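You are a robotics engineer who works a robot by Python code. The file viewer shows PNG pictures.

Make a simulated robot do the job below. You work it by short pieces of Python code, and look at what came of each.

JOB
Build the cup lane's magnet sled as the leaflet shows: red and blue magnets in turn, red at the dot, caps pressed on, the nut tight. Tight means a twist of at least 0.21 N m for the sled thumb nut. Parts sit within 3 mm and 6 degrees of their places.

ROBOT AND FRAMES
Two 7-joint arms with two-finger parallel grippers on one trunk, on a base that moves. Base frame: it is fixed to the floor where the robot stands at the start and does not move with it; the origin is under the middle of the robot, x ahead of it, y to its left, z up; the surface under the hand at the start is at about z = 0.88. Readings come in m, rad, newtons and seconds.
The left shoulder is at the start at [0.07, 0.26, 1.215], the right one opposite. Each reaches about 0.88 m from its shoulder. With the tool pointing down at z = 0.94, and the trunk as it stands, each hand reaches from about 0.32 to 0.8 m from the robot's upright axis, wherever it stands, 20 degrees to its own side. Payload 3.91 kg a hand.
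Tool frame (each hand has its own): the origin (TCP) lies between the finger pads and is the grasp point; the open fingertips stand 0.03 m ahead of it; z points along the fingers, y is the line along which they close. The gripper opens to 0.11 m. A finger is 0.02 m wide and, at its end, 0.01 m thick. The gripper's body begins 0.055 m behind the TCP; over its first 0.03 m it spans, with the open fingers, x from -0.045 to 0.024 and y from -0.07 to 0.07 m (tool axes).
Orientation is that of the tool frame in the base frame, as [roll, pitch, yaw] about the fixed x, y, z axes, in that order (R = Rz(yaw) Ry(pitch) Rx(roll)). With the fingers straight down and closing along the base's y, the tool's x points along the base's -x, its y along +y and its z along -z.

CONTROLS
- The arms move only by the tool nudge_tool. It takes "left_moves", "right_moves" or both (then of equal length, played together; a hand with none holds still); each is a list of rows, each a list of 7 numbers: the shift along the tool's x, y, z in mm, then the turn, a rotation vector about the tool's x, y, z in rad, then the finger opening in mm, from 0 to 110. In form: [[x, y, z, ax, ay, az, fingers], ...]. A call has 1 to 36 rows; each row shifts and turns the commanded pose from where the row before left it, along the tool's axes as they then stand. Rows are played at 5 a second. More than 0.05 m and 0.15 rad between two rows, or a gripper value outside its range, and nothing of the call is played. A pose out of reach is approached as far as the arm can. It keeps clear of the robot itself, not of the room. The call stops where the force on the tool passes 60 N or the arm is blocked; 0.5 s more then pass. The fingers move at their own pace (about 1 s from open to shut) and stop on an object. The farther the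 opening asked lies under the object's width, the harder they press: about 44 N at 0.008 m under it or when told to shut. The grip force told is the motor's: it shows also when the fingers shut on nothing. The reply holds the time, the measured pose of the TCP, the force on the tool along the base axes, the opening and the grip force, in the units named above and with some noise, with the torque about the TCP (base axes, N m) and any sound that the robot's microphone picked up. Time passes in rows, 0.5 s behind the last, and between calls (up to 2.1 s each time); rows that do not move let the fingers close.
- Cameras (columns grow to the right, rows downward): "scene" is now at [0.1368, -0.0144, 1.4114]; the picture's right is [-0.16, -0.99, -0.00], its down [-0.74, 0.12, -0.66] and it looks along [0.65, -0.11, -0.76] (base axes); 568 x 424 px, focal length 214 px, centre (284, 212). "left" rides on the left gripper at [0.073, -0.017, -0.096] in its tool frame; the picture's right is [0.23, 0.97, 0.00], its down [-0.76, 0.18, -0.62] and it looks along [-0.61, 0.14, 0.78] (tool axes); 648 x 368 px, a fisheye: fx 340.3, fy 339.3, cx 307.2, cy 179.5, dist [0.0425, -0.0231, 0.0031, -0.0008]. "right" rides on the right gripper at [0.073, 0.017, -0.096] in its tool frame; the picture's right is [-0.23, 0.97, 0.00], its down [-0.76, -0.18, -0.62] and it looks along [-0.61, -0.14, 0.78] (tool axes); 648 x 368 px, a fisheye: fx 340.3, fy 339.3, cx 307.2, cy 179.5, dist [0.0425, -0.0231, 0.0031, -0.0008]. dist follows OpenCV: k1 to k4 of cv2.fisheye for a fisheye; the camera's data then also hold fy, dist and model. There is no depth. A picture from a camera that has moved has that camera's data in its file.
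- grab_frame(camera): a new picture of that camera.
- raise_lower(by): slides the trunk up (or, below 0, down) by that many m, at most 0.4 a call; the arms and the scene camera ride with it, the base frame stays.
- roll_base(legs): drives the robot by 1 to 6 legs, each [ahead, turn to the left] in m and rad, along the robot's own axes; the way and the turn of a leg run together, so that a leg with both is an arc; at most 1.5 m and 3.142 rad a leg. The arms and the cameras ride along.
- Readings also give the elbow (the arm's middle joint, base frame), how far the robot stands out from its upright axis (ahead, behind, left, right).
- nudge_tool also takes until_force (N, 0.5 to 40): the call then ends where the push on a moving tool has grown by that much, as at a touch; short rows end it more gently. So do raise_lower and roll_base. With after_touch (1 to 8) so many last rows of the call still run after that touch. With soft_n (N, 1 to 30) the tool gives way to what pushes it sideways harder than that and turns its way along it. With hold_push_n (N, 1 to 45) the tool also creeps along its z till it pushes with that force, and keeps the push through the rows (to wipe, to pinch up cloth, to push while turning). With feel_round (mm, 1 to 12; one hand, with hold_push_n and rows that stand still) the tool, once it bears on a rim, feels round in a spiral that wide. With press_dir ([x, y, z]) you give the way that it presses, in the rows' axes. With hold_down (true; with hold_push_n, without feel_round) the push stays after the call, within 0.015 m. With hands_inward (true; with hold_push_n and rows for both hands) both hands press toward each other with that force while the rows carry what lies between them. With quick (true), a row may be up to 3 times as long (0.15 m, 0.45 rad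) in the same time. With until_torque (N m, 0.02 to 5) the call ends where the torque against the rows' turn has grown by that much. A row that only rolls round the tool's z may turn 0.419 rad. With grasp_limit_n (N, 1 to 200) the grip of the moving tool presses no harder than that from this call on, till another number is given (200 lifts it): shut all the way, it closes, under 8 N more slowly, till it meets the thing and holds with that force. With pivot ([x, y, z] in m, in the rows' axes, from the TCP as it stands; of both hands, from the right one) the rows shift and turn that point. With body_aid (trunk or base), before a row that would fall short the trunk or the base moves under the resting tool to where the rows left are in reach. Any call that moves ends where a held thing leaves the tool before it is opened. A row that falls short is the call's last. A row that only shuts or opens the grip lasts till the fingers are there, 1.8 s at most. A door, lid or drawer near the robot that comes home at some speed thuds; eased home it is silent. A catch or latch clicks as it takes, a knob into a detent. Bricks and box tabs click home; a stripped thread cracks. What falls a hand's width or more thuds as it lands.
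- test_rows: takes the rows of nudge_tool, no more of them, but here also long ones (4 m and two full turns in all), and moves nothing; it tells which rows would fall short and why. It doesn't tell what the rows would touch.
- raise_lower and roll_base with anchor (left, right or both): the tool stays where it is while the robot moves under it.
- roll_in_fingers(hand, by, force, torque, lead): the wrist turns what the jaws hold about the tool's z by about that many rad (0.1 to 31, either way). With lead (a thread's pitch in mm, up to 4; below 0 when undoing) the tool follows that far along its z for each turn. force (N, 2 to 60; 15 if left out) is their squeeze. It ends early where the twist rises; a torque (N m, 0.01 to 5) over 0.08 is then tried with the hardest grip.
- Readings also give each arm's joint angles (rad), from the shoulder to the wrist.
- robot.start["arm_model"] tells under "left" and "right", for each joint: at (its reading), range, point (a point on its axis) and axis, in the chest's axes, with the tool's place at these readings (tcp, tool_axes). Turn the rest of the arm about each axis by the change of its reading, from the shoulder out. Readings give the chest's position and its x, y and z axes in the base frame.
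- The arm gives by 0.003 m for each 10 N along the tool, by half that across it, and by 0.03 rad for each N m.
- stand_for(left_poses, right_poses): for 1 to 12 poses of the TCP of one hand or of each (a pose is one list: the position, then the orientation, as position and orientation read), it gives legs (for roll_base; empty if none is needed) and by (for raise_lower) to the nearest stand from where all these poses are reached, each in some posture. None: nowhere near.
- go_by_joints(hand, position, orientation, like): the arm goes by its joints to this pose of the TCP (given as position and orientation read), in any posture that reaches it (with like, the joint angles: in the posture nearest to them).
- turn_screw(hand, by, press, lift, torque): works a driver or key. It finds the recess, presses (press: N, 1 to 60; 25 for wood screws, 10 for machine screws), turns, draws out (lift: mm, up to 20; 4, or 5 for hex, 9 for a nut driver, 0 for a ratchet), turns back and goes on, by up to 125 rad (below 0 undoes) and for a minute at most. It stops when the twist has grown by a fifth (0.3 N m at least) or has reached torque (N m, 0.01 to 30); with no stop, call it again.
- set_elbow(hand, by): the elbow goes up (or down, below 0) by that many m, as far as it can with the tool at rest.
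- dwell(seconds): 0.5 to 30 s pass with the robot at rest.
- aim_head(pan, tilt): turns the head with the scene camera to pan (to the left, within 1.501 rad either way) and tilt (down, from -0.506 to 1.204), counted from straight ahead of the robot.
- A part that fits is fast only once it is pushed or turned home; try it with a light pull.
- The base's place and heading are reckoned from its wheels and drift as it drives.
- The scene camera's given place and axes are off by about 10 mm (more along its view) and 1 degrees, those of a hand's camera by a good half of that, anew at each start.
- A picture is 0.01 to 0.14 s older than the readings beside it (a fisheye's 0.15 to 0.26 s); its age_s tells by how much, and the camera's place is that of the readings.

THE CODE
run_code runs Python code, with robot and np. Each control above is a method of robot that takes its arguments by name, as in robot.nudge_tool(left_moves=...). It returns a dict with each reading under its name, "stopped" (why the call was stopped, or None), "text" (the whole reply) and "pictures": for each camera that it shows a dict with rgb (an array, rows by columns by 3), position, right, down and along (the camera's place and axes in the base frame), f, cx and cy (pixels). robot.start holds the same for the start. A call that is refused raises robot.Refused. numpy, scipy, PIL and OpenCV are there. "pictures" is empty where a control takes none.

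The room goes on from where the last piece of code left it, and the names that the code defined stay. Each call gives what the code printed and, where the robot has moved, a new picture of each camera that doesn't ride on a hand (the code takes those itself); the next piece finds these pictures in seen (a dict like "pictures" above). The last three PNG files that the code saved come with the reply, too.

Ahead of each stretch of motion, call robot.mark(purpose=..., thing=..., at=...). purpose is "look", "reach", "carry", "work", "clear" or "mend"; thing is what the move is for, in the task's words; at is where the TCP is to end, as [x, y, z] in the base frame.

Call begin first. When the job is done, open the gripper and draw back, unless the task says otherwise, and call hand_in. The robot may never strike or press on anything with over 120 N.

Request:
begin()

```text
The code runs in /workdir/runs/start0.
clock: 0.0
left_position: [0.3732, 0.1064, 1.1547]
left_orientation: [-3.141, -0.001, -3.141]
left_force: [0.1, 0.0, 0.0]
left_ft_torque: [-0.03, 0.0, 0.01]
left_grip_width: 0.1099
left_finger_force: 0.0
left_joint angles: [2.131, 0.323, -1.461, 2.211, -1.461, 0.595, -2.759]
left_elbow: [0.3812, 0.3499, 1.4147]
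right_position: [0.5408, -0.3381, 1.1233]
right_orientation: [-3.14, 0.001, 3.141]
right_force: [0.0, -0.5, 0.0]
right_ft_torque: [0.01, 0.01, 0.0]
right_grip_width: 0.1099
right_finger_force: 0.1
right_joint angles: [2.199, 0.649, -2.066, 1.627, -1.459, 0.482, 2.45]
right_elbow: [0.3339, -0.4691, 1.3897]
trunk travel left (down, up): [-0.725, 0.215]
robot x, y, heading: [-0.0018, -0.0002, -0.001]
stands out: [0.595, 0.284, 0.418, 0.55]
chest position: [0.0003, 0.0001, 1.2156]
chest axes: [[1.0, 0.0, -0.0002], [0.0, 1.0, 0.0001], [0.0002, -0.0001, 1.0]]
head pan, tilt: [-0.164, 0.855]
at 0 s; pictures: scene
```

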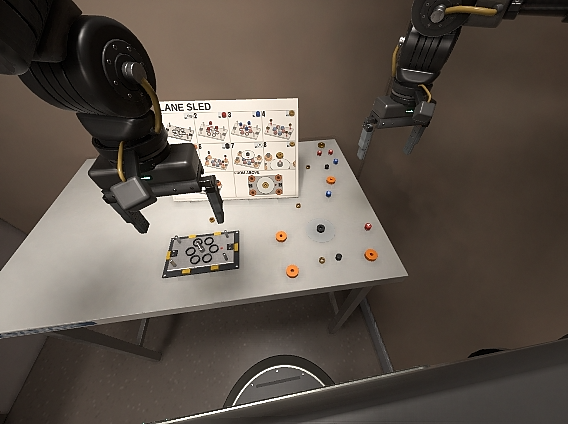

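```python
from PIL import Image
import cv2, json
print(robot.start.keys())
for k,v in robot.start.items():
    if k not in ('pictures','text'): print(k, v)
P={}
for c in ['scene','left','right']:
    r=robot.grab_frame(camera=c)
    p=r['pictures'][c]; P[c]=p
    print(c,{k:v for k,v in p.items() if k!='rgb'})
    im=Image.fromarray(p['rgb'])
    s=3 if c=='scene' else 2
    im.resize((im.width*s,im.height*s),Image.LANCZOS).save(f'{c}.png')
```

```text
dict_keys(['stopped', 'text', 'clock', 'left_position', 'left_orientation', 'left_force', 'left_ft_torque', 'left_grip_width', 'left_finger_force', 'left_joint angles', 'left_elbow', 'right_position', 'right_orientation', 'right_force', 'right_ft_torque', 'right_grip_width', 'right_finger_force', 'right_joint angles', 'right_elbow', 'trunk travel left (down, up)', 'robot x, y, heading', 'stands out', 'chest position', 'chest axes', 'head pan, tilt', 'pictures', 'arm_model'])
stopped None
clock 0.0
left_position [0.3732, 0.1064, 1.1547]
left_orientation [-3.141, -0.001, -3.141]
left_force [0.1, 0.0, 0.0]
left_ft_torque [-0.03, 0.0, 0.01]
left_grip_width 0.1099
left_finger_force 0.0
left_joint angles [2.131, 0.323, -1.461, 2.211, -1.461, 0.595, -2.759]
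left_elbow [0.3812, 0.3499, 1.4147]
right_position [0.5408, -0.3381, 1.1233]
right_orientation [-3.14, 0.001, 3.141]
right_force [0.0, -0.5, 0.0]
right_ft_torque [0.01, 0.01, 0.0]
right_grip_width 0.1099
right_finger_force 0.1
right_joint angles [2.199, 0.649, -2.066, 1.627, -1.459, 0.482, 2.45]
right_elbow [0.3339, -0.4691, 1.3897]
trunk travel left (down, up) [-0.725, 0.215]
robot x, y, heading [-0.0018, -0.0002, -0.001]
stands out [0.595, 0.284, 0.418, 0.55]
chest position [0.0003, 0.0001, 1.2156]
chest axes [[1.0, 0.0, -0.0002], [0.0, 1.0, 0.0001], [0.0002, -0.0001, 1.0]]
head pan, tilt [-0.164, 0.855]
arm_model {'left': {'at': [2.1314, 0.32376, -1.46102, 2.21098, -1.45997, 0.59428, -2.76006], 'range': [[-1.15192, 2.96706], [-0.40143, 2.56563], [-2.56563, 2.56563], [0.03491, 2.51327], [-1.46608, 1.46608], [-2.00713, 2.00713], [-3.00197, 3.00197]], 'point': [[0.0698, 0.1879, 0.0001], [0.0698, 0.2603, 0.0001], [0.1609, 0.2964, 0.0573], [0.3801, 0.3514, 0.199], [0.3316, 0.1224, 0.195], [0.372, 0.1063, 0.1308], [0.372, 0.1063, 0.0758]], 'axis': [[0.0, -1.0, 0.0001], [-0.5319, 0.0001, 0.8468], [-0.8028, -0.3182, -0.5042], [0.5582, -0.104, -0.8232], [-0.769, 0.3077, -0.5604], [0.3714, 0.9285, 0.0002], [-0.0006, 0.0, 1.0]], 'slides': [False, False, False, False, False, False, False], 'tcp': [0.3721, 0.1063, -0.0592], 'tool_axes': [[-1.0, -0.001, -0.0006], [-0.001, 1.0, 0.0], [0.0006, 0.0, -1.0]]}, 'right': {'at': [2.19964, 0.64979, -2.06682, 1.62682, -1.45997, 0.48223, 2.45044], 'range': [[-1.15192, 2.96706], [-0.40143, 2.56563], [-2.56563, 2.56563], [0.03491, 2.51327], [-1.46608, 1.46608], [-2.00713, 2.00713], [-3.00197, 3.00197]], 'point': [[0.0698, -0.1877, 0.0001], [0.0698, -0.26, 0.0001], [0.1429, -0.3287, 0.0533], [0.3354, -0.4672, 0.1752], [0.5128, -0.3146, 0.1668],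 [0.5405, -0.3376, 0.0981], [0.5405, -0.3376, 0.0431]], 'axis': [[0.0, -1.0, 0.0001], [0.5883, -0.0001, -0.8086], [0.6438, -0.605, 0.4685], [-0.2846, 0.379, 0.8805], [0.6826, -0.5648, 0.4637], [0.6375, 0.7705, 0.0], [0.0, 0.0001, -1.0]], 'slides': [False, False, False, False, False, False, False], 'tcp': [0.5405, -0.3375, -0.0919], 'tool_axes': [[-1.0, 0.0, 0.0], [0.0, 1.0, 0.0001], [0.0, 0.0001, -1.0]]}}
scene {'position': array([ 0.1368, -0.0144,  1.4114]), 'right': array([-1.632e-01, -9.866e-01, -1.000e-04]), 'down': array([-0.745 ,  0.1232, -0.6556]), 'along': array([ 0.6468, -0.1069, -0.7551]), 'f': 213.8, 'cx': 284.0, 'cy': 212.0, 'age_s': 0.09}
left {'position': array([0.3011, 0.0904, 1.2506]), 'right': array([-0.2273,  0.9738, -0.    ]), 'down': array([0.7611, 0.1777, 0.6238]), 'along': array([ 0.6075,  0.1418, -0.7815]), 'f': 340.3, 'cx': 307.2, 'cy': 179.5, 'fy': 339.3, 'dist': array([ 0.0425, -0.0231,  0.0031, -0.0008]), 'model': 'fisheye', 'age_s': 0.197}
right {'position': array([ 0.4687, -0.3201,  1.2173]), 'right': array([0.2261, 0.974 , 0.001 ]), 'down': array([ 0.7618, -0.1775,  0.623 ]), 'along': array([ 0.607 , -0.1402, -0.7822]), 'f': 340.3, 'cx': 307.2, 'cy': 179.5, 'fy': 339.3, 'dist': array([ 0.0425, -0.0231,  0.0031, -0.0008]), 'model': 'fisheye', 'age_s': 0.194}
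at 0 s; pictures: scene.png, left.png, right.png
```

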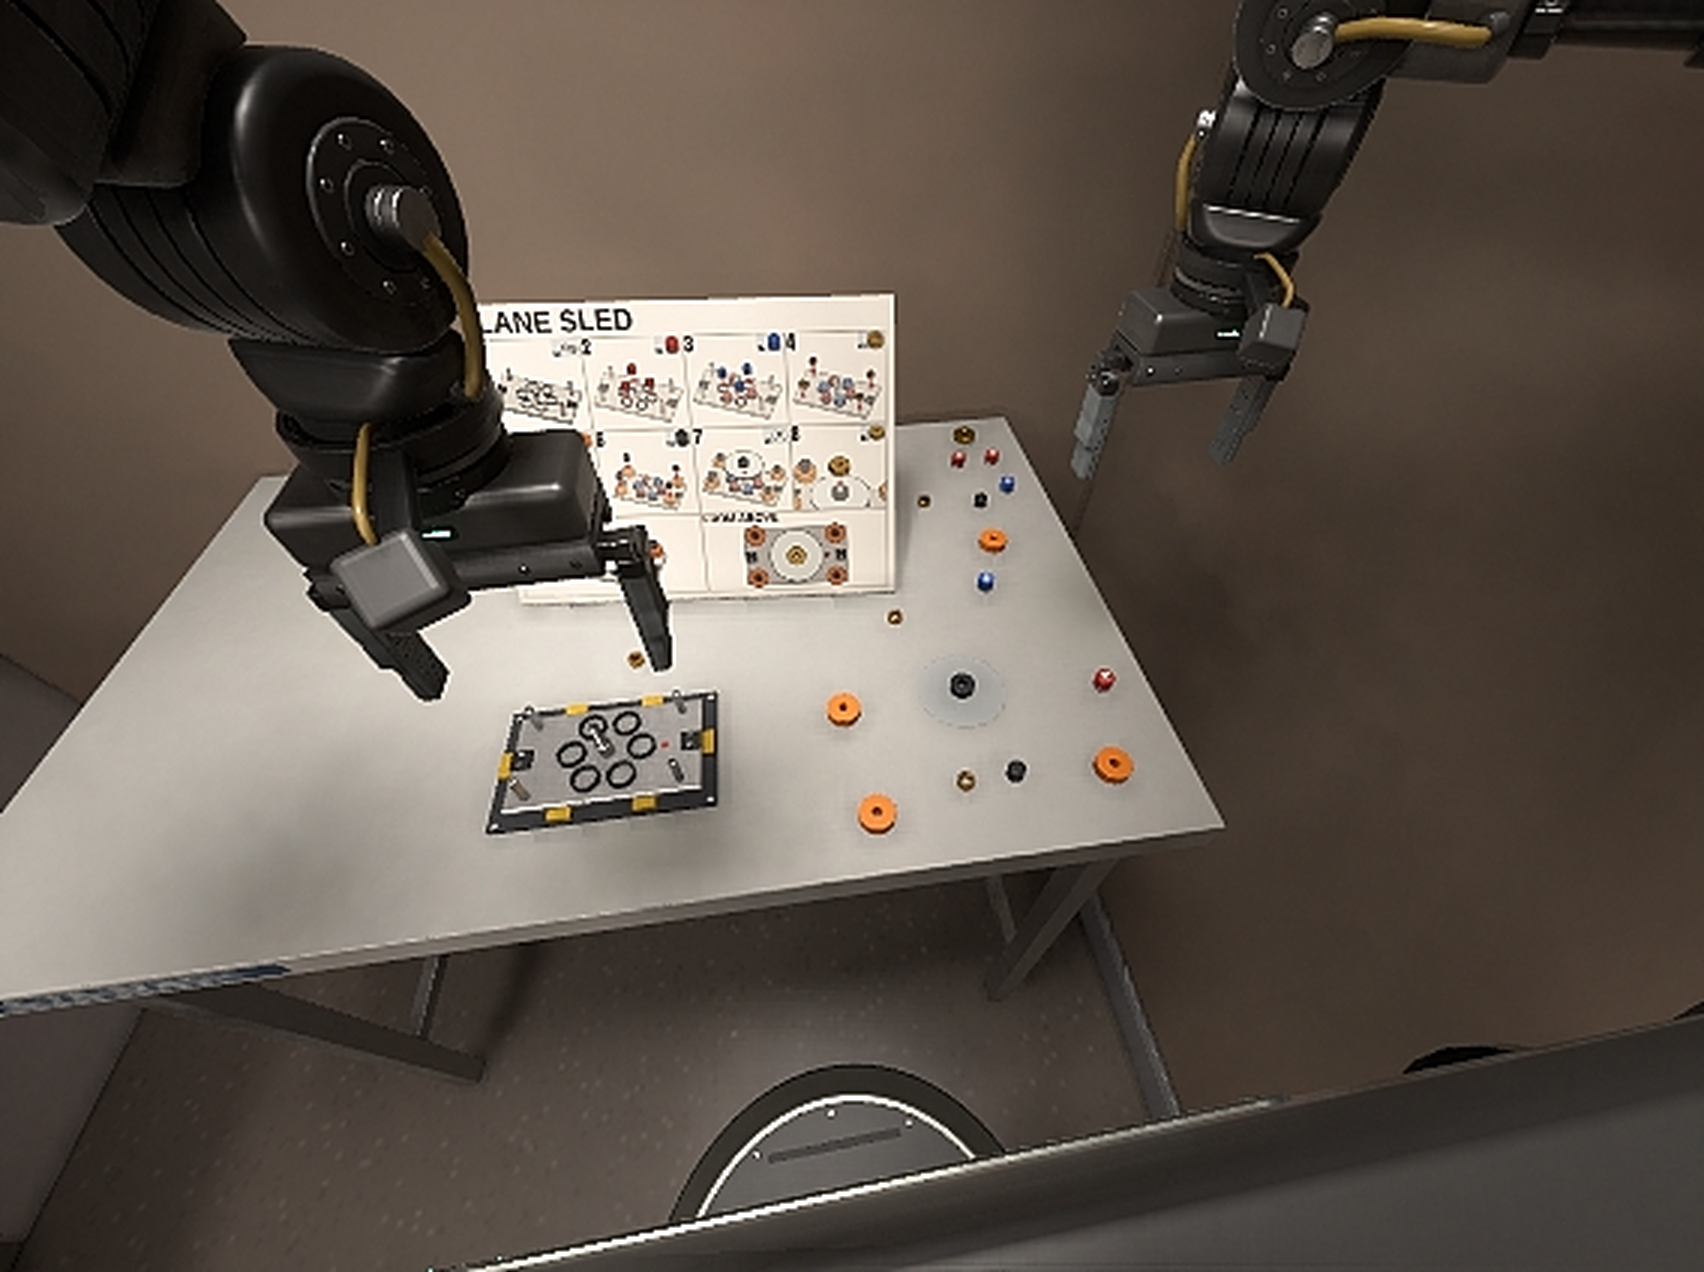

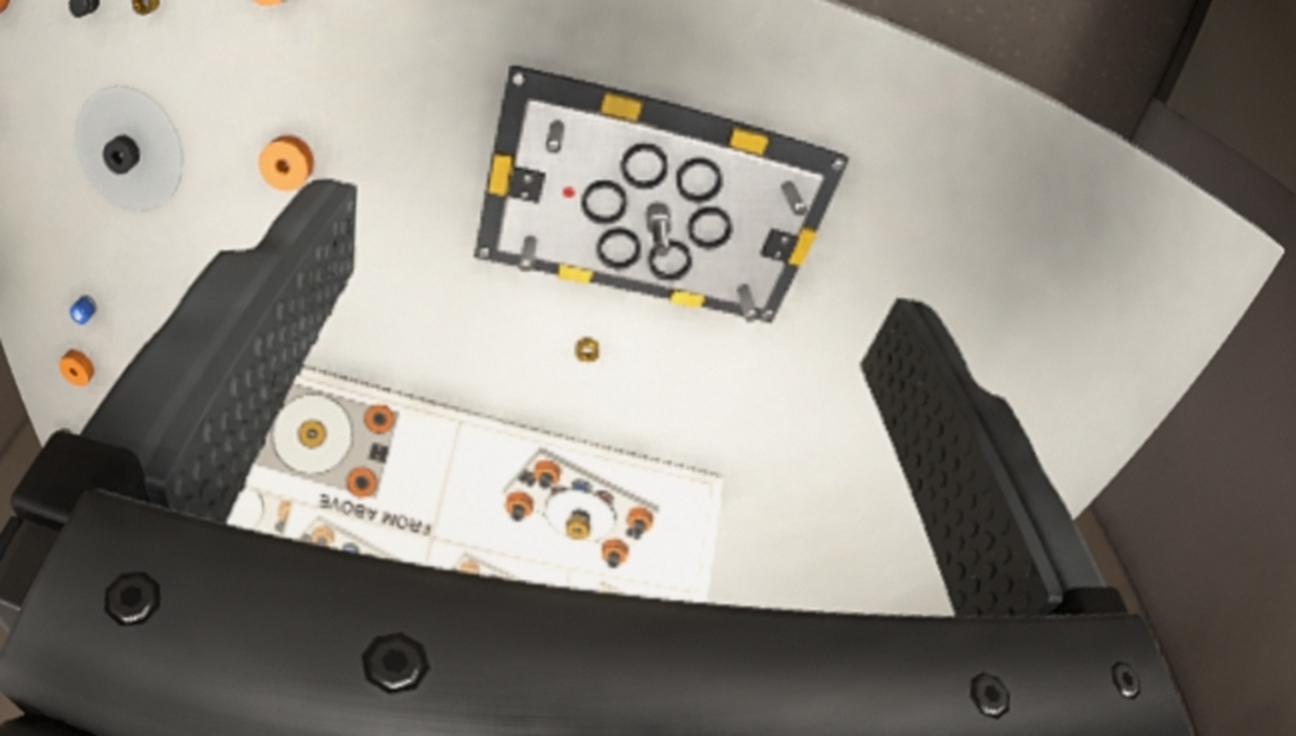

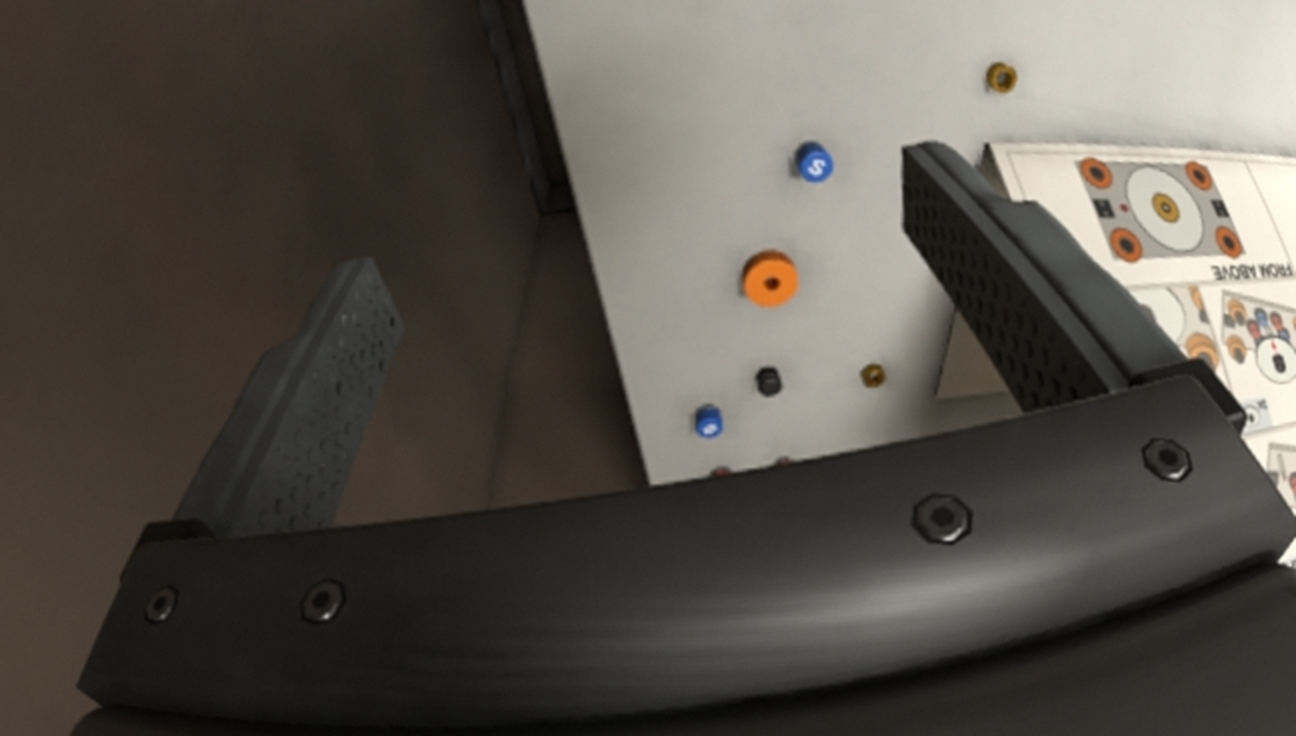

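```python
def grab(c,n=1):
    ims=[]
    for i in range(n):
        r=robot.grab_frame(camera=c); p=r['pictures'][c]; ims.append(p['rgb'].astype(np.float32))
    p=dict(p); p['rgb']=np.clip(np.mean(ims,0)+0.5,0,255).astype(np.uint8); p['rd']={k:v for k,v in r.items() if k not in('pictures','text')}
    return p
def crop(p,box,s,name):
    im=Image.fromarray(p['rgb']).crop(box)
    im=im.resize((int(im.width*s),int(im.height*s)),Image.BICUBIC); im.save(name); return im
S0=grab('scene',8)
print(S0['rd'])
crop(S0,(150,90,310,210),9,'a.png')
crop(S0,(260,130,400,290),8,'b.png')
L0=grab('left',6); R0=grab('right',6)
crop(L0,(220,20,440,200),6,'c.png')
```

```text
{'stopped': None, 'taken': ''}
at 0 s; pictures: a.png, b.png, c.png
```

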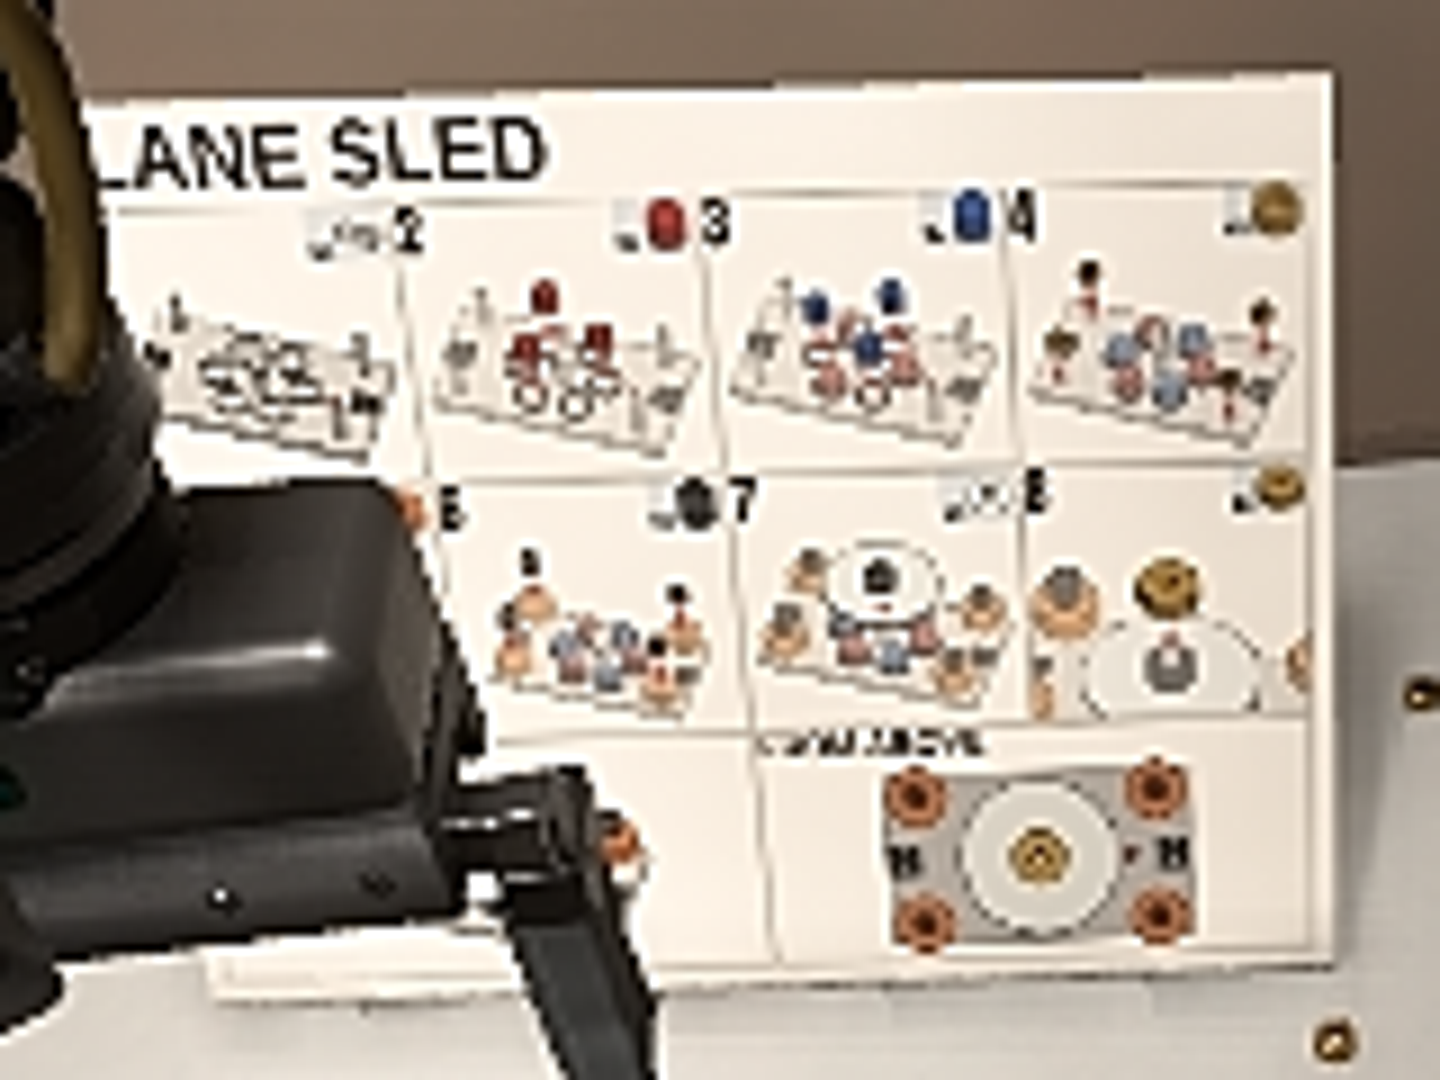

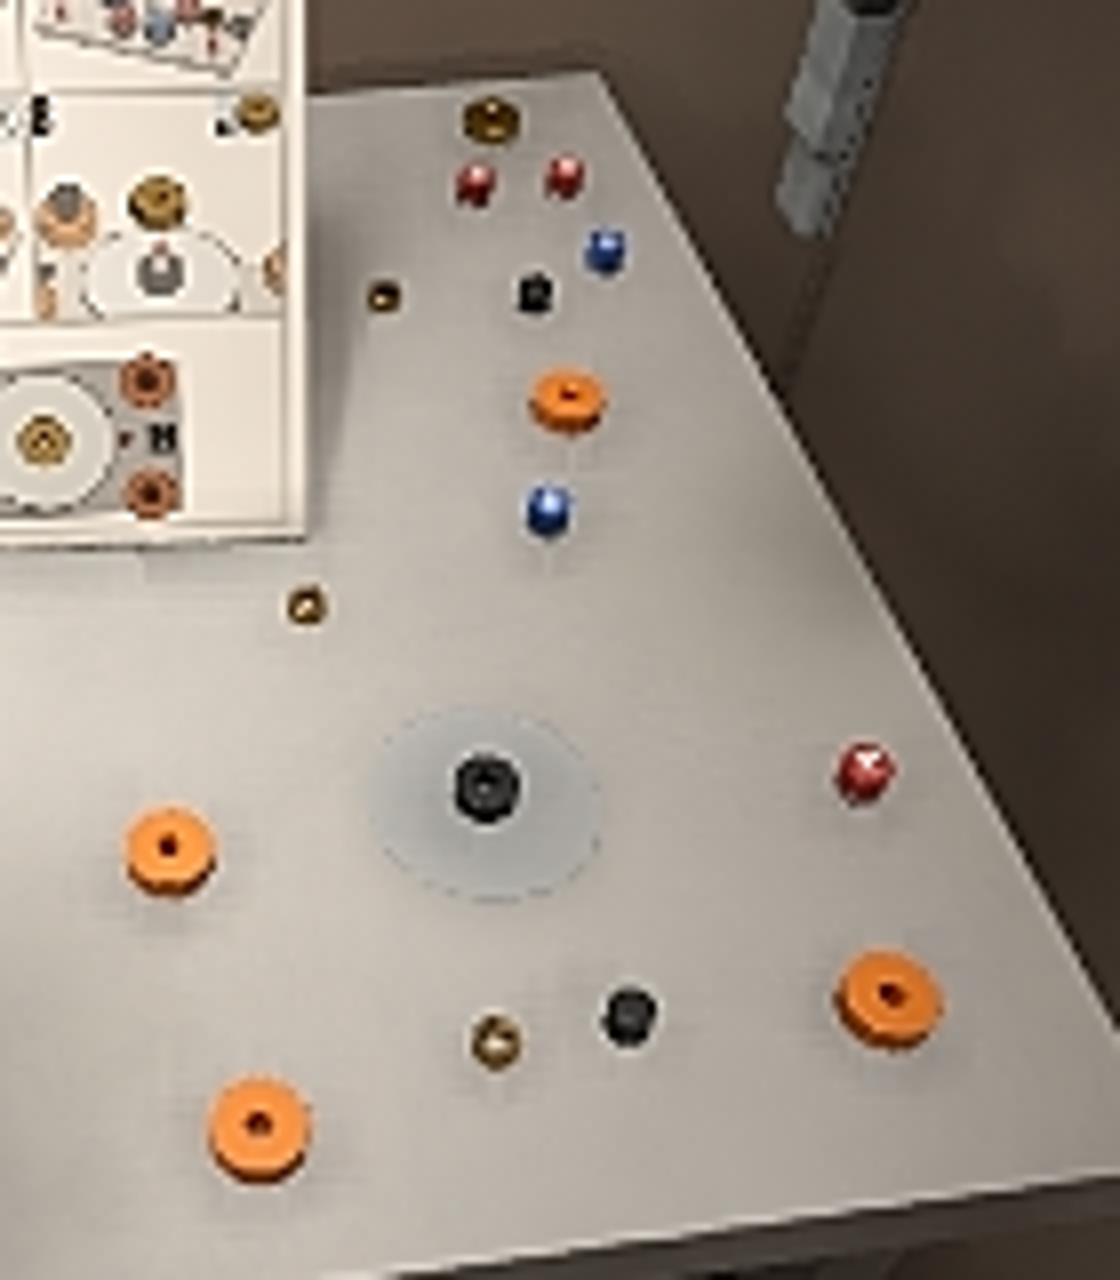

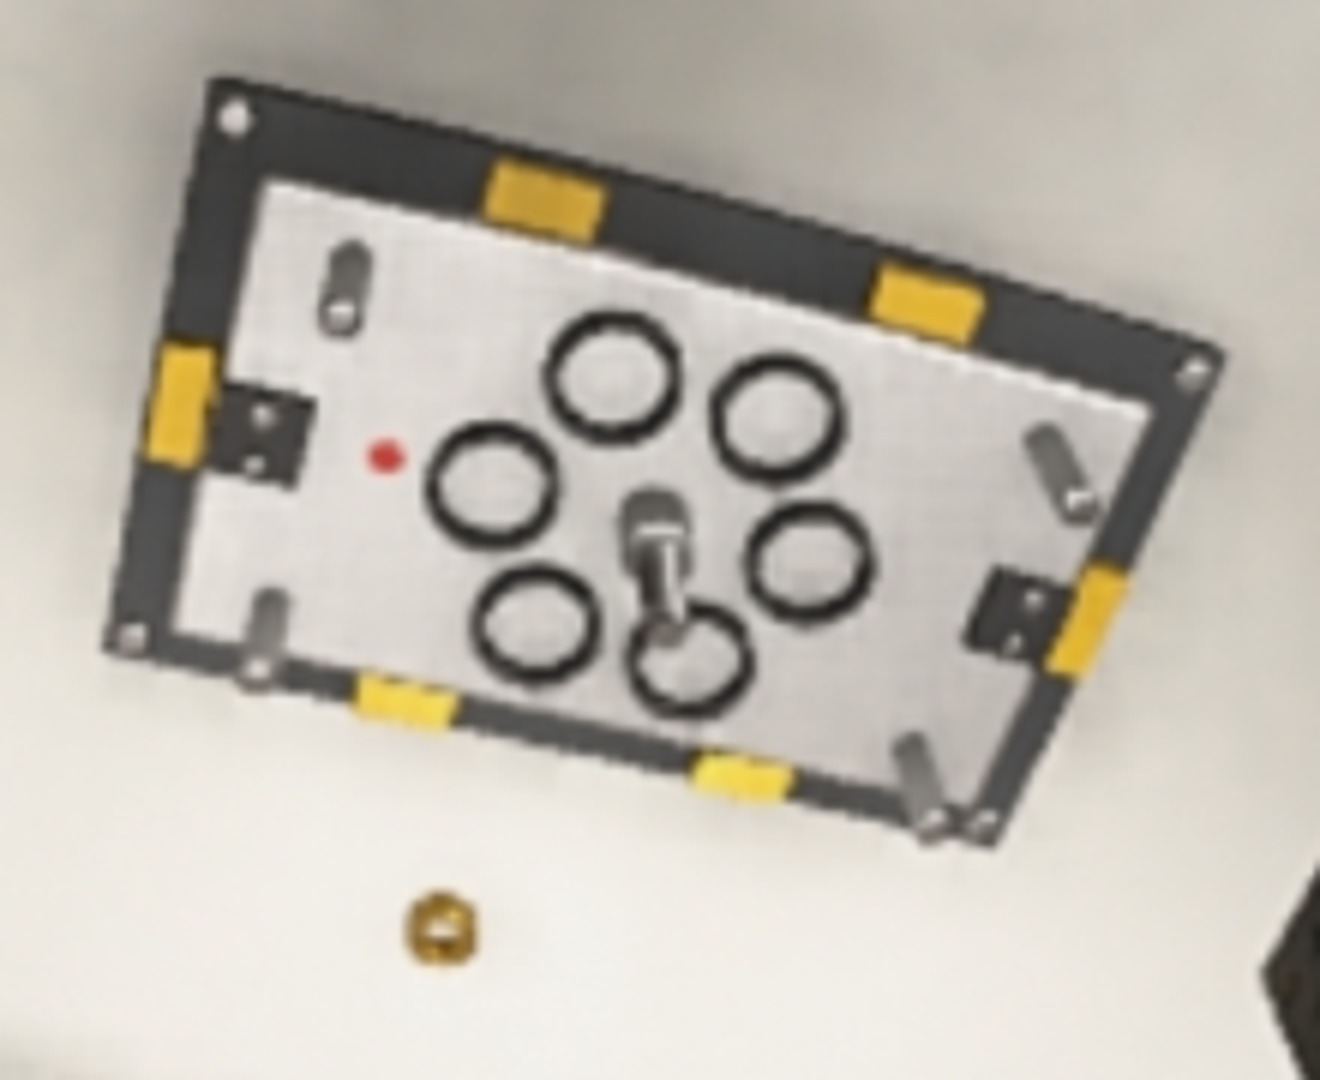

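```python
from scipy.spatial.transform import Rotation as Rot
def ray(p,u,v):
    if p.get('model')=='fisheye':
        K=np.array([[p['f'],0,p['cx']],[0,p['fy'],p['cy']],[0,0,1]])
        xy=cv2.fisheye.undistortPoints(np.array([[[u,v]]],float),K,np.array(p['dist'],float))[0,0]
    else: xy=[(u-p['cx'])/p['f'],(v-p['cy'])/p['f']]
    d=np.array(p['right'])*xy[0]+np.array(p['down'])*xy[1]+np.array(p['along'])
    return np.array(p['position']),d/np.linalg.norm(d)
def onz(p,u,v,z):
    o,d=ray(p,u,v); return o+d*(z-o[2])/d[2]
def proj(p,X):
    X=np.atleast_2d(np.array(X,float))-p['position']
    c=np.stack([X@p['right'],X@p['down'],X@p['along']],1)
    if p.get('model')=='fisheye':
        r=np.hypot(c[:,0],c[:,1]); th=np.arctan2(r,c[:,2]); k=p['dist']
        td=th*(1+k[0]*th**2+k[1]*th**4+k[2]*th**6+k[3]*th**8); s=td/np.maximum(r,1e-12)
        return np.stack([p['f']*c[:,0]*s+p['cx'],p['fy']*c[:,1]*s+p['cy']],1)
    return np.stack([p['f']*c[:,0]/c[:,2]+p['cx'],p['f']*c[:,1]/c[:,2]+p['cy']],1)
def tri(obs):
    A=np.zeros((3,3));b=np.zeros(3);rs=[]
    for p,u,v in obs:
        o,d=ray(p,u,v); M=np.eye(3)-np.outer(d,d); A+=M;b+=M@o;rs.append((o,M))
    X=np.linalg.solve(A,b); return X,[np.linalg.norm(M@(X-o)) for o,M in rs]
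np.set_printoptions(precision=4,suppress=True,linewidth=160)
pts={'nut':(964,435),'red1':(958,459),'red2':(991,456),'blue1':(1006,484),'cap1':(980,500),'sp1':(923,501),'wh1':(992,541),'blue2':(985,581),'sp2':(894,617),'sp3':(635,660),'disc':(962,686),'red3':(1103,679),'wh2':(843,708),'wh3':(1113,764),'wh4':(877,812),'sp4':(965,780),'cap2':(1015,770),'dot':(665,745),
'tFR':(1224,826),'tBR':(1003,418),'tBL':(262,479),'lfR':(895,592),'lfL':(521,602)}
for k,(u,v) in pts.items(): print(k,onz(S0,u/3-.33,v/3-.33,0.885))
print(tri([(S0,665/3-.33,745/3-.33),(L0,569/2-.25,192/2-.25)]))
print(tri([(S0,635/3-.33,660/3-.33),(L0,587/2-.25,349/2-.25)]))
print(tri([(S0,843/3-.33,708/3-.33),(L0,284/2-.25,165/2-.25)]))
print(tri([(S0,992/3-.33,539/3-.33),(R0,771/2-.25,283/2-.25)]))
print(tri([(S0,894/3-.33,617/3-.33),(R0,1001/2-.25,77/2-.25)]))
print(tri([(L0,74/2-.25,371/2-.25),(R0,771/2-.25,283/2-.25)]))
crop(S0,(0,140,200,340),6,'a.png')
```

```text
nut [ 0.9554 -0.318   0.885 ]
red1 [ 0.8961 -0.2923  0.885 ]
red2 [ 0.8957 -0.3412  0.885 ]
blue1 [ 0.8274 -0.3411  0.885 ]
cap1 [ 0.7988 -0.2956  0.885 ]
sp1 [ 0.8092 -0.2201  0.885 ]
wh1 [ 0.716  -0.2861  0.885 ]
blue2 [ 0.6484 -0.2563  0.885 ]
sp2 [ 0.6094 -0.1389  0.885 ]
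sp3 [0.5935 0.143  0.885 ]
disc [ 0.5043 -0.1877  0.885 ]
red3 [ 0.4893 -0.3332  0.885 ]
wh2 [ 0.4973 -0.0639  0.885 ]
wh3 [ 0.3944 -0.3014  0.885 ]
wh4 [ 0.3833 -0.0765  0.885 ]
sp4 [ 0.4009 -0.1614  0.885 ]
cap2 [ 0.4033 -0.2097  0.885 ]
dot [0.483  0.1091 0.885 ]
tFR [ 0.3216 -0.3704  0.885 ]
tBR [ 0.9919 -0.3906  0.885 ]
tBL [1.0066 0.6701 0.885 ]
lfR [ 0.6478 -0.1481  0.885 ]
lfL [0.7017 0.2762 0.885 ]
(array([0.4486, 0.099 , 0.9341]), [np.float64(0.0023847573016496397), np.float64(0.00238475730164965)])
(array([0.5449, 0.1285, 0.9366]), [np.float64(0.0032547063262190153), np.float64(0.003254706326218738)])
(array([ 0.4686, -0.059 ,  0.9215]), [np.float64(0.0033316295753372405), np.float64(0.0033316295753374257)])
(array([ 0.6841, -0.2768,  0.9082]), [np.float64(0.007696631169656212), np.float64(0.007696631169656107)])
(array([ 0.5881, -0.1386,  0.8986]), [np.float64(0.007757814661422946), np.float64(0.007757814661423072)])
(array([ 0.682 , -0.2796,  0.903 ]), [np.float64(0.0022208274079194125), np.float64(0.002220827407919387)])
at 0 s; pictures: a.png
```

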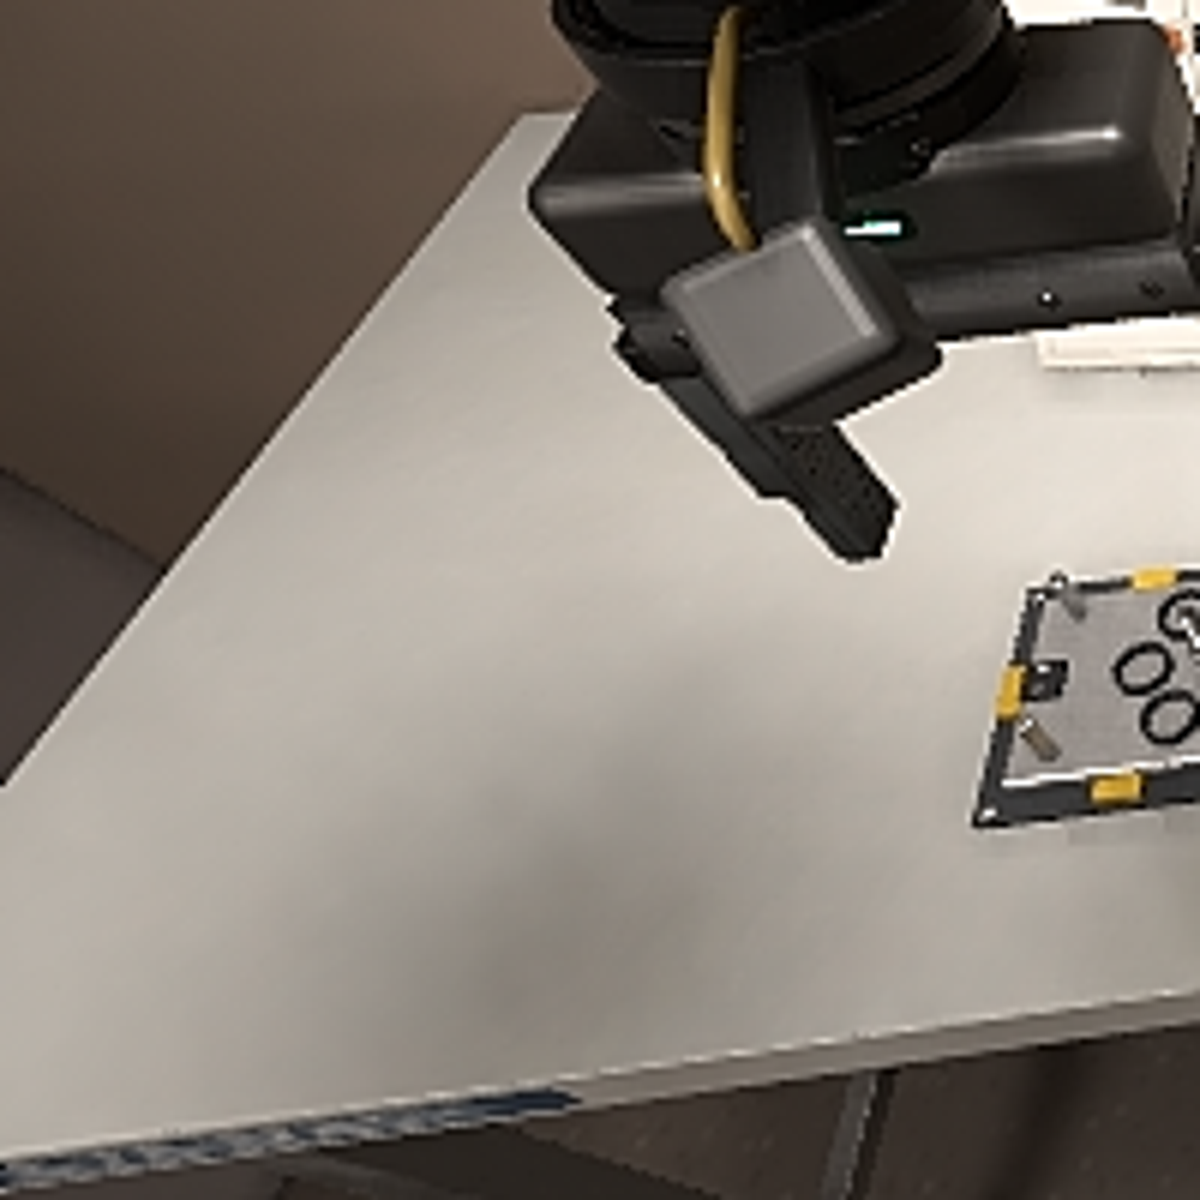

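```python
for k,(u,v,z) in {'skirt1':(1080,915,0),'skirt2':(1150,1115,0),'legFRfoot':(995,1000,0),'legBRfoot':(1005,935,0),'legFLfoot':(480,1082,0),'legBLfoot':(420,1035,0),'base_front':(850,1063,0.2),'base_front3':(850,1063,0.3),'base_front1':(850,1063,0.1),'tFR':(1224,826,.88),'tFL':(0,1000,.88),'chest':(850,1180,1.33),'chestb':(850,1180,1.25)}.items():
    print(k,onz(S0,u/3-.33,v/3-.33,z))
print(tri([(S0,1085/3,520/3),(R0,540/2,214/2)]))
print(onz(R0,540/2,214/2,0),onz(R0,480/2,2/2,0))
down=[np.pi,0,np.pi]
for P_ in [[0.93,-0.31,0.915],[0.87,-0.33,0.915],[0.80,-0.33,0.915],[0.46,0.155,0.93]]:
    r=robot.stand_for(right_poses=[P_+down]); print(P_,r['text'])
r=robot.stand_for(right_poses=[[0.93,-0.31,0.915]+down,[0.46,0.155,0.93]+down,[0.50,0.22,0.93]+down,[0.41,0.09,0.93]+down]); print(r['text'])
r=robot.stand_for(right_poses=[[0.93,-0.31,0.915]+down,[0.46,0.155,0.93]+down,[0.50,0.22,0.93]+down,[0.41,0.09,0.93]+down,[0.38,-0.07,0.91]+down,[0.39,-0.3,0.91]+down]); print(r['text'])
```

```text
skirt1 [ 0.4982 -0.5613  0.    ]
skirt2 [ 0.155 -0.55   0.   ]
legFRfoot [ 0.3737 -0.3348  0.    ]
legBRfoot [ 0.4857 -0.392   0.    ]
legFLfoot [0.3991 0.6299 0.    ]
legBLfoot [0.4948 0.7577 0.    ]
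base_front [ 0.2922 -0.0352  0.2   ]
base_front3 [ 0.2794 -0.0335  0.3   ]
base_front1 [ 0.305 -0.037  0.1  ]
tFR [ 0.3233 -0.3737  0.88  ]
tFL [0.3455 0.5873 0.88  ]
chest [ 0.1378 -0.0143  1.33  ]
chestb [ 0.1389 -0.0142  1.25  ]
(array([ 0.5859, -0.3498,  0.9983]), [np.float64(0.026922028851185022), np.float64(0.026922028851185113)])
[ 1.0209 -0.5986  0.    ] [ 0.5906 -0.5855  0.    ]
[0.93, -0.31, 0.915] legs: [[0.225, 0.0], [0.0, 0.524]]
by: 0.0
[0.87, -0.33, 0.915] legs: [[0.225, 0.0], [0.0, 0.262]]
by: 0.0
[0.8, -0.33, 0.915] legs: [[0.225, 0.0]]
by: 0.0
[0.46, 0.155, 0.93] legs: [[0.0, 0.262]]
by: 0.0
legs: [[0.225, 0.0], [0.0, 0.524]]
by: 0.2
legs: [[0.225, 0.0], [0.0, 0.524]]
by: 0.2
at 0 s; pictures: scene
```

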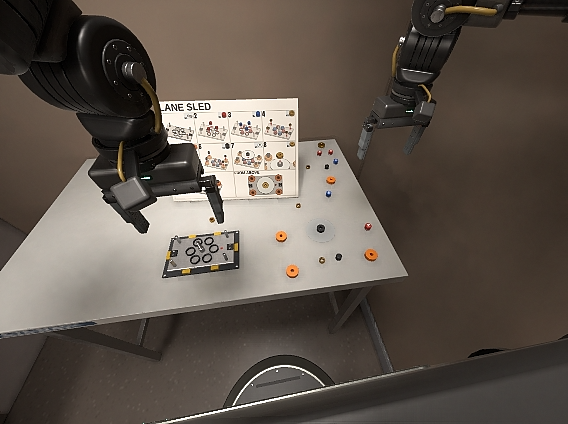

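```python
from scipy.optimize import least_squares, brentq
BR=onz(S0,895/3-.33,592/3-.33,0.885); BL=onz(S0,521/3-.33,602/3-.33,0.885)
o,d=ray(S0,894/3-.33,294/3-.33)
e=(BL-BR)/np.linalg.norm(BL-BR)
for t in np.arange(0.55,0.9,0.04):
    X=o+d*t; print(X,np.linalg.norm(X-BR),(X-BR)@e)
for k,(u,v) in {'blue1':(708,421),'cap1':(768,381),'sp1':(873,375),'wh1':(771,283),'blue2':(815,163),'sp2':(1001,77),'lfR':(989,146),'standfoot':(937,398)}.items(): print(k,onz(R0,u/2-.25,v/2-.25,0.895))
for k,(u,v) in {'dot':(569,192),'stud':(657,210),'sp3':(587,349),'wh2':(284,165),'disc':(122,155),'lfL':(722,476),'j1':(511,66),'j2':(848,158),'j3':(772,322),'j4':(474,255)}.items(): print(k,onz(L0,u/2-.25,v/2-.25,0.89))
print(robot.test_rows(right_moves=[[-200,0,200,0,0,0,50]])['text'])
print(robot.test_rows(right_moves=[[-300,0,200,0,0,0,50]])['text'])
print(robot.test_rows(right_moves=[[70,480,200,0,0,0,50]])['text'])
```

```text
[ 0.6379 -0.1286  1.2155] 0.33123423232847626 0.018116556979654325
[ 0.6743 -0.1369  1.2013] 0.31757194837182984 0.014470381925860398
[ 0.7108 -0.1452  1.187 ] 0.30852514989725743 0.01082420687206647
[ 0.7472 -0.1535  1.1728] 0.3045054906657191 0.007178031818272532
[ 0.7836 -0.1618  1.1585] 0.3057113337317008 0.003531856764478605
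[ 0.8201 -0.1701  1.1443] 0.31208211307035927 -0.00011431828931532227
[ 0.8565 -0.1785  1.13  ] 0.3233126521262438 -0.00376049334310926
[ 0.893  -0.1868  1.1158] 0.3389201923039563 -0.007406668396903187
[ 0.9294 -0.1951  1.1015] 0.3583332561705596 -0.011052843450697087
blue1 [ 0.7833 -0.3299  0.895 ]
cap1 [ 0.7577 -0.2877  0.895 ]
sp1 [ 0.7691 -0.2187  0.895 ]
wh1 [ 0.6848 -0.2793  0.895 ]
blue2 [ 0.6162 -0.2486  0.895 ]
sp2 [ 0.5825 -0.1426  0.895 ]
lfR [ 0.6212 -0.149   0.895 ]
standfoot [ 0.8016 -0.1712  0.895 ]
dot [0.4669 0.102  0.89  ]
stud [0.4667 0.1543 0.89  ]
sp3 [0.5769 0.1356 0.89  ]
wh2 [ 0.4809 -0.071   0.89  ]
disc [ 0.4886 -0.1932  0.89  ]
lfL [0.6784 0.2665 0.89  ]
j1 [0.4    0.0571 0.89  ]
j2 [0.4057 0.2528 0.89  ]
j3 [0.5269 0.2495 0.89  ]
j4 [0.5209 0.0528 0.89  ]
right hand would fall short: row 1 (row 1: joint 3 at its end (1 is at the shoulder); short by 0.046 m and 0.0 rad; another posture of the arm reaches the last pose; with body_aid the robot looks for a place from which the rows are in reach)
right hand would fall short: row 1 (row 1: joint 3 at its end (1 is at the shoulder); short by 0.165 m and 0.0 rad; no clear posture reaches the last pose from here; it does with the base 0.2 m ahead and 0.0 to the left; with body_aid the robot looks for a place from which the rows are in reach)
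right hand would fall short: row 1 (row 1: joint 5, 7 at its end (1 is at the shoulder); short by 0.295 m and 0.0 rad; the last pose is in reach with the trunk moved by 0.05 m; with body_aid the robot looks for a place from which the rows are in reach)
at 0 s; pictures: scene
```

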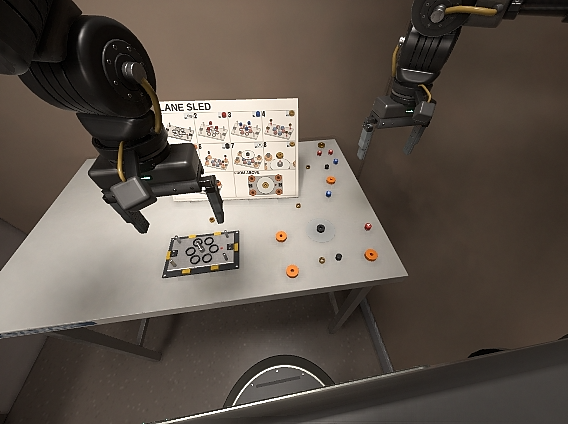

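```python
AM=robot.start['arm_model']
def rodr(a,t):
    K=np.array([[0,-a[2],a[1]],[a[2],0,-a[0]],[-a[1],a[0],0]]); return np.eye(3)+np.sin(t)*K+(1-np.cos(t))*K@K
class Arm:
    def __init__(s,h):
        m=AM[h]; s.at=np.array(m['at']); s.rng=np.array(m['range']); s.pt=np.array(m['point']); s.ax=np.array(m['axis']); s.ax/=np.linalg.norm(s.ax,axis=1)[:,None]
        s.tcp=np.array(m['tcp']); s.R0=Rot.from_matrix(np.array(m['tool_axes']).T).as_matrix()
    def fk(s,q):
        R=np.eye(3);t=np.zeros(3);P=[];A=[]
        for i in range(7):
            p=R@s.pt[i]+t;a=R@s.ax[i];P.append(p);A.append(a)
            Q=rodr(a,q[i]-s.at[i]);R=Q@R;t=Q@(t-p)+p
        return R@s.tcp+t,R@s.R0,np.array(P),np.array(A)
    def ik(s,p,R,q0,n=60,m=0.0):
        q=np.array(q0,float);lo=s.rng[:,0]+m;hi=s.rng[:,1]-m;q=np.clip(q,lo,hi)
        for it in range(n):
            x,Rx,P,A=s.fk(q)
            E=R@Rx.T; w=cv2.Rodrigues(E)[0].ravel()
            e=np.r_[p-x,0.3*w]
            if np.linalg.norm(e)<2e-5:break
            J=np.vstack([np.cross(A,x-P).T,0.3*A.T]); free=np.ones(7,bool)
            for k in range(4):
                Jf=J*free; dq=Jf.T@np.linalg.solve(Jf@Jf.T+1e-4*np.eye(6),e)
                bad=free&(((q<=lo+1e-9)&(dq<0))|((q>=hi-1e-9)&(dq>0)))
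                if not bad.any():break
                free&=~bad
            dq*=min(1,0.3/max(abs(dq).max(),1e-9)); q=np.clip(q+dq,lo,hi)
        return q,np.linalg.norm(e),P
RA=Arm('right');LA=Arm('left')
def Rdown(psi): # psi: heading of the tool's -x (0 = as at the start)
    return Rot.from_euler('xyz',[np.pi,0,np.pi+psi]).as_matrix()
print(RA.fk(np.zeros(7))[2],RA.fk(np.zeros(7))[0])
rng=np.random.default_rng(0)
def sols(arm,p,R,N=25,m=0.02):
    out=[]
    for i in range(N):
        q,e,P=arm.ik(np.array(p),R,rng.uniform(arm.rng[:,0],arm.rng[:,1]),m=m)
        if e<1e-4: out.append((q,P[3]))
    return out
import time;t=time.time()
for p in [[0.46,0.155,-0.29],[0.74,-0.33,-0.30],[0.4,-0.3,-0.3],[0.45,-0.1,-0.3]]:
    print(p)
    for q,el in sorted(sols(RA,p,Rdown(0),30),key=lambda a:a[1][2]): print('  ',q.round(2),el.round(3))
print(time.time()-t)
```

```text
[[ 0.0698 -0.1877  0.0001]
 [ 0.0698 -0.26    0.0001]
 [ 0.0698 -0.26   -0.1134]
 [ 0.1009 -0.2601 -0.3783]
 [ 0.0699 -0.2601 -0.6104]
 [ 0.0699 -0.26   -0.6879]
 [ 0.0699 -0.2601 -0.7429]] [ 0.0699 -0.26   -0.8779]
[0.46, 0.155, -0.29]
[0.74, -0.33, -0.3]
   [ 1.19  0.09  0.02  0.48  0.12 -1.67 -0.21] [ 0.431 -0.294 -0.111]
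   [ 1.19  0.09  0.02  0.48  0.12 -1.67 -0.21] [ 0.431 -0.293 -0.111]
   [ 1.22  0.07  0.    0.43  0.3  -1.65 -0.37] [ 0.435 -0.287 -0.102]
[0.4, -0.3, -0.3]
   [ 1.58  0.85 -1.74  2.27 -1.45 -0.09  2.98] [ 0.343 -0.524 -0.001]
   [ 1.58  0.85 -1.74  2.27 -1.45 -0.09  2.98] [ 0.343 -0.524 -0.001]
   [ 1.59  0.85 -1.74  2.27 -1.44 -0.09  2.98] [ 0.343 -0.524 -0.001]
[0.45, -0.1, -0.3]
   [ 1.85  0.18 -2.12  1.97 -1.02  0.07 -2.98] [ 0.437 -0.302  0.087]
   [ 1.85  0.18 -2.12  1.97 -1.02  0.07 -2.98] [ 0.437 -0.302  0.087]
   [ 2.    0.06 -2.38  1.99 -0.71  0.12 -2.91] [ 0.423 -0.261  0.138]
   [ 2.08 -0.04 -2.54  1.99 -0.51  0.15 -2.87] [ 0.411 -0.228  0.163]
3.1387507915496826
at 0 s; pictures: none, as the robot has not moved
```

```python
# sample-based: enumerate by heading-free IK (tool axis only), maximise margin
def feas(arm,p,q0s,m):
    R=Rdown(0); old=arm.rng.copy(); arm.rng[6]=[-20,20]
    try:
        for q0 in q0s:
            q,e,P=arm.ik(np.array(p),R,q0,n=40,m=m)
            if e<2e-4: return q,P
        return None
    finally: arm.rng[:]=old
seeds=[np.array(robot.start['right_joint angles']),np.array([1.85,0.18,-2.12,1.97,-1.02,0.07,-2.98]),np.array([1.2,0.3,-1.5,1.0,-1.0,0.0,2.]),np.array([1.19,0.09,0.02,0.48,0.12,-1.67,-0.21])]
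t=time.time()
xs=np.arange(0.1,0.81,0.05); ys=np.arange(0.25,-0.61,-0.05)
for h in [0,0.1,0.2]:
    print('h',h); print('      '+' '.join(f'{x:4.2f}' for x in xs))
    for y in ys:
        row=''
        for x in xs:
            if np.hypot(x-0.07,y+0.26)>0.72: row+='   . ';continue
            c='.'
            for i,sd in enumerate(seeds):
                if feas(RA,[x,y,0.915-1.2156-h],[sd],0.05) is not None: c='ABCD'[i];break
            row+='   '+c+' '
        print(f'{y:5.2f}',row)
print(time.time()-t)
```

```text
h 0
      0.10 0.15 0.20 0.25 0.30 0.35 0.40 0.45 0.50 0.55 0.60 0.65 0.70 0.75 0.80
 0.25    .    .    .    .    .    .    .    .    .    .    .    .    .    .    . 
 0.20    .    .    .    .    .    .    .    .    .    .    .    .    .    .    . 
 0.15    .    .    .    .    .    .    .    .    .    .    .    .    .    .    . 
 0.10    .    .    .    .    A    A    A    A    A    .    .    .    .    .    . 
 0.05    .    .    .    A    A    A    A    A    A    A    A    .    .    .    . 
 0.00    .    .    .    A    A    A    A    A    A    A    A    A    .    .    . 
-0.05    .    .    .    A    A    A    A    A    A    A    A    A    D    .    . 
-0.10    .    .    .    .    A    A    A    A    A    A    A    A    D    .    . 
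-0.15    .    .    .    .    .    A    A    A    A    A    A    A    A    .    . 
-0.20    .    .    .    .    .    A    A    A    A    A    A    A    A    .    . 
-0.25    .    .    .    .    .    A    A    A    A    A    A    A    A    D    . 
-0.30    .    .    .    .    .    A    A    A    A    A    A    A    A    D    . 
-0.35    .    .    .    .    .    A    A    A    A    A    A    A    A    .    . 
-0.40    .    .    .    .    .    A    A    A    A    A    A    A    D    .    . 
-0.45    .    .    .    .    A    A    A    A    A    A    A    A    D    .    . 
-0.50    .    .    .    B    A    A    A    A    A    A    A    A    D    .    . 
-0.55    A    A    A    A    B    A    A    A    A    A    A    D    .    .    . 
-0.60    A    A    A    A    A    A    A    A    A    A    A    D    .    .    . 
h 0.1
      0.10 0.15 0.20 0.25 0.30 0.35 0.40 0.45 0.50 0.55 0.60 0.65 0.70 0.75 0.80
 0.25    .    .    .    .    .    .    .    .    .    .    .    .    .    .    . 
 0.20    .    .    .    .    .    .    .    .    .    .    .    .    .    .    . 
 0.15    .    .    .    .    .    .    .    .    .    .    .    .    .    .    . 
 0.10    .    .    .    .    A    A    A    A    A    .    .    .    .    .    . 
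 0.05    .    .    .    A    A    A    A    A    A    A    .    .    .    .    . 
 0.00    .    .    A    A    A    A    A    A    A    A    A    D    .    .    . 
-0.05    .    .    A    A    A    A    A    A    A    A    A    A    .    .    . 
-0.10    .    .    .    A    A    A    A    A    A    A    A    A    D    .    . 
-0.15    .    .    .    A    A    A    A    A    A    A    A    A    D    .    . 
-0.20    .    .    .    .    A    A    A    A    A    A    A    A    D    .    . 
-0.25    .    .    .    .    A    A    A    A    A    A    A    A    D    .    . 
-0.30    .    .    .    .    A    A    A    A    A    A    A    A    D    .    . 
-0.35    .    .    .    .    A    A    A    A    A    A    A    A    D    .    . 
-0.40    .    .    .    A    A    A    A    A    A    A    A    A    D    .    . 
-0.45    .    .    A    A    A    A    A    A    A    A    A    A    .    .    . 
-0.50    A    A    A    A    A    A    A    A    A    A    A    A    .    .    . 
-0.55    A    A    A    A    A    A    A    A    A    A    A    D    .    .    . 
-0.60    A    A    A    A    A    A    A    A    A    A    A    .    .    .    . 
h 0.2
      0.10 0.15 0.20 0.25 0.30 0.35 0.40 0.45 0.50 0.55 0.60 0.65 0.70 0.75 0.80
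 0.25    .    .    .    .    .    .    .    .    .    .    .    .    .    .    . 
 0.20    A    A    .    .    .    .    .    .    .    .    .    .    .    .    . 
 0.15    D    D    D    D    D    D    .    .    .    .    .    .    .    .    . 
 0.10    D    D    D    A    A    A    A    A    .    .    .    .    .    .    . 
 0.05    D    D    A    A    A    A    A    A    A    C    .    .    .    .    . 
 0.00    D    A    A    A    A    A    A    A    A    A    D    .    .    .    . 
-0.05    D    A    A    A    A    A    A    A    A    A    A    D    .    .    . 
-0.10    D    A    A    A    A    A    A    A    A    A    A    D    .    .    . 
-0.15    D    A    A    A    A    A    A    A    A    A    A    D    .    .    . 
-0.20    D    A    A    A    A    A    A    A    A    A    A    A    .    .    . 
-0.25    D    A    A    A    A    A    A    A    A    A    A    A    .    .    . 
-0.30    A    A    A    A    A    A    A    A    A    A    A    A    .    .    . 
-0.35    A    A    A    A    A    A    A    A    A    A    A    A    .    .    . 
-0.40    A    A    A    A    A    A    A    A    A    A    A    D    .    .    . 
-0.45    A    A    A    A    A    A    A    A    A    A    A    D    .    .    . 
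-0.50    A    A    A    A    A    A    A    A    A    A    A    .    .    .    . 
-0.55    A    A    A    A    A    A    A    A    A    A    D    .    .    .    . 
-0.60    A    A    A    A    A    A    A    A    A    A    .    .    .    .    . 
22.481608152389526
at 0 s; pictures: none, as the robot has not moved
```

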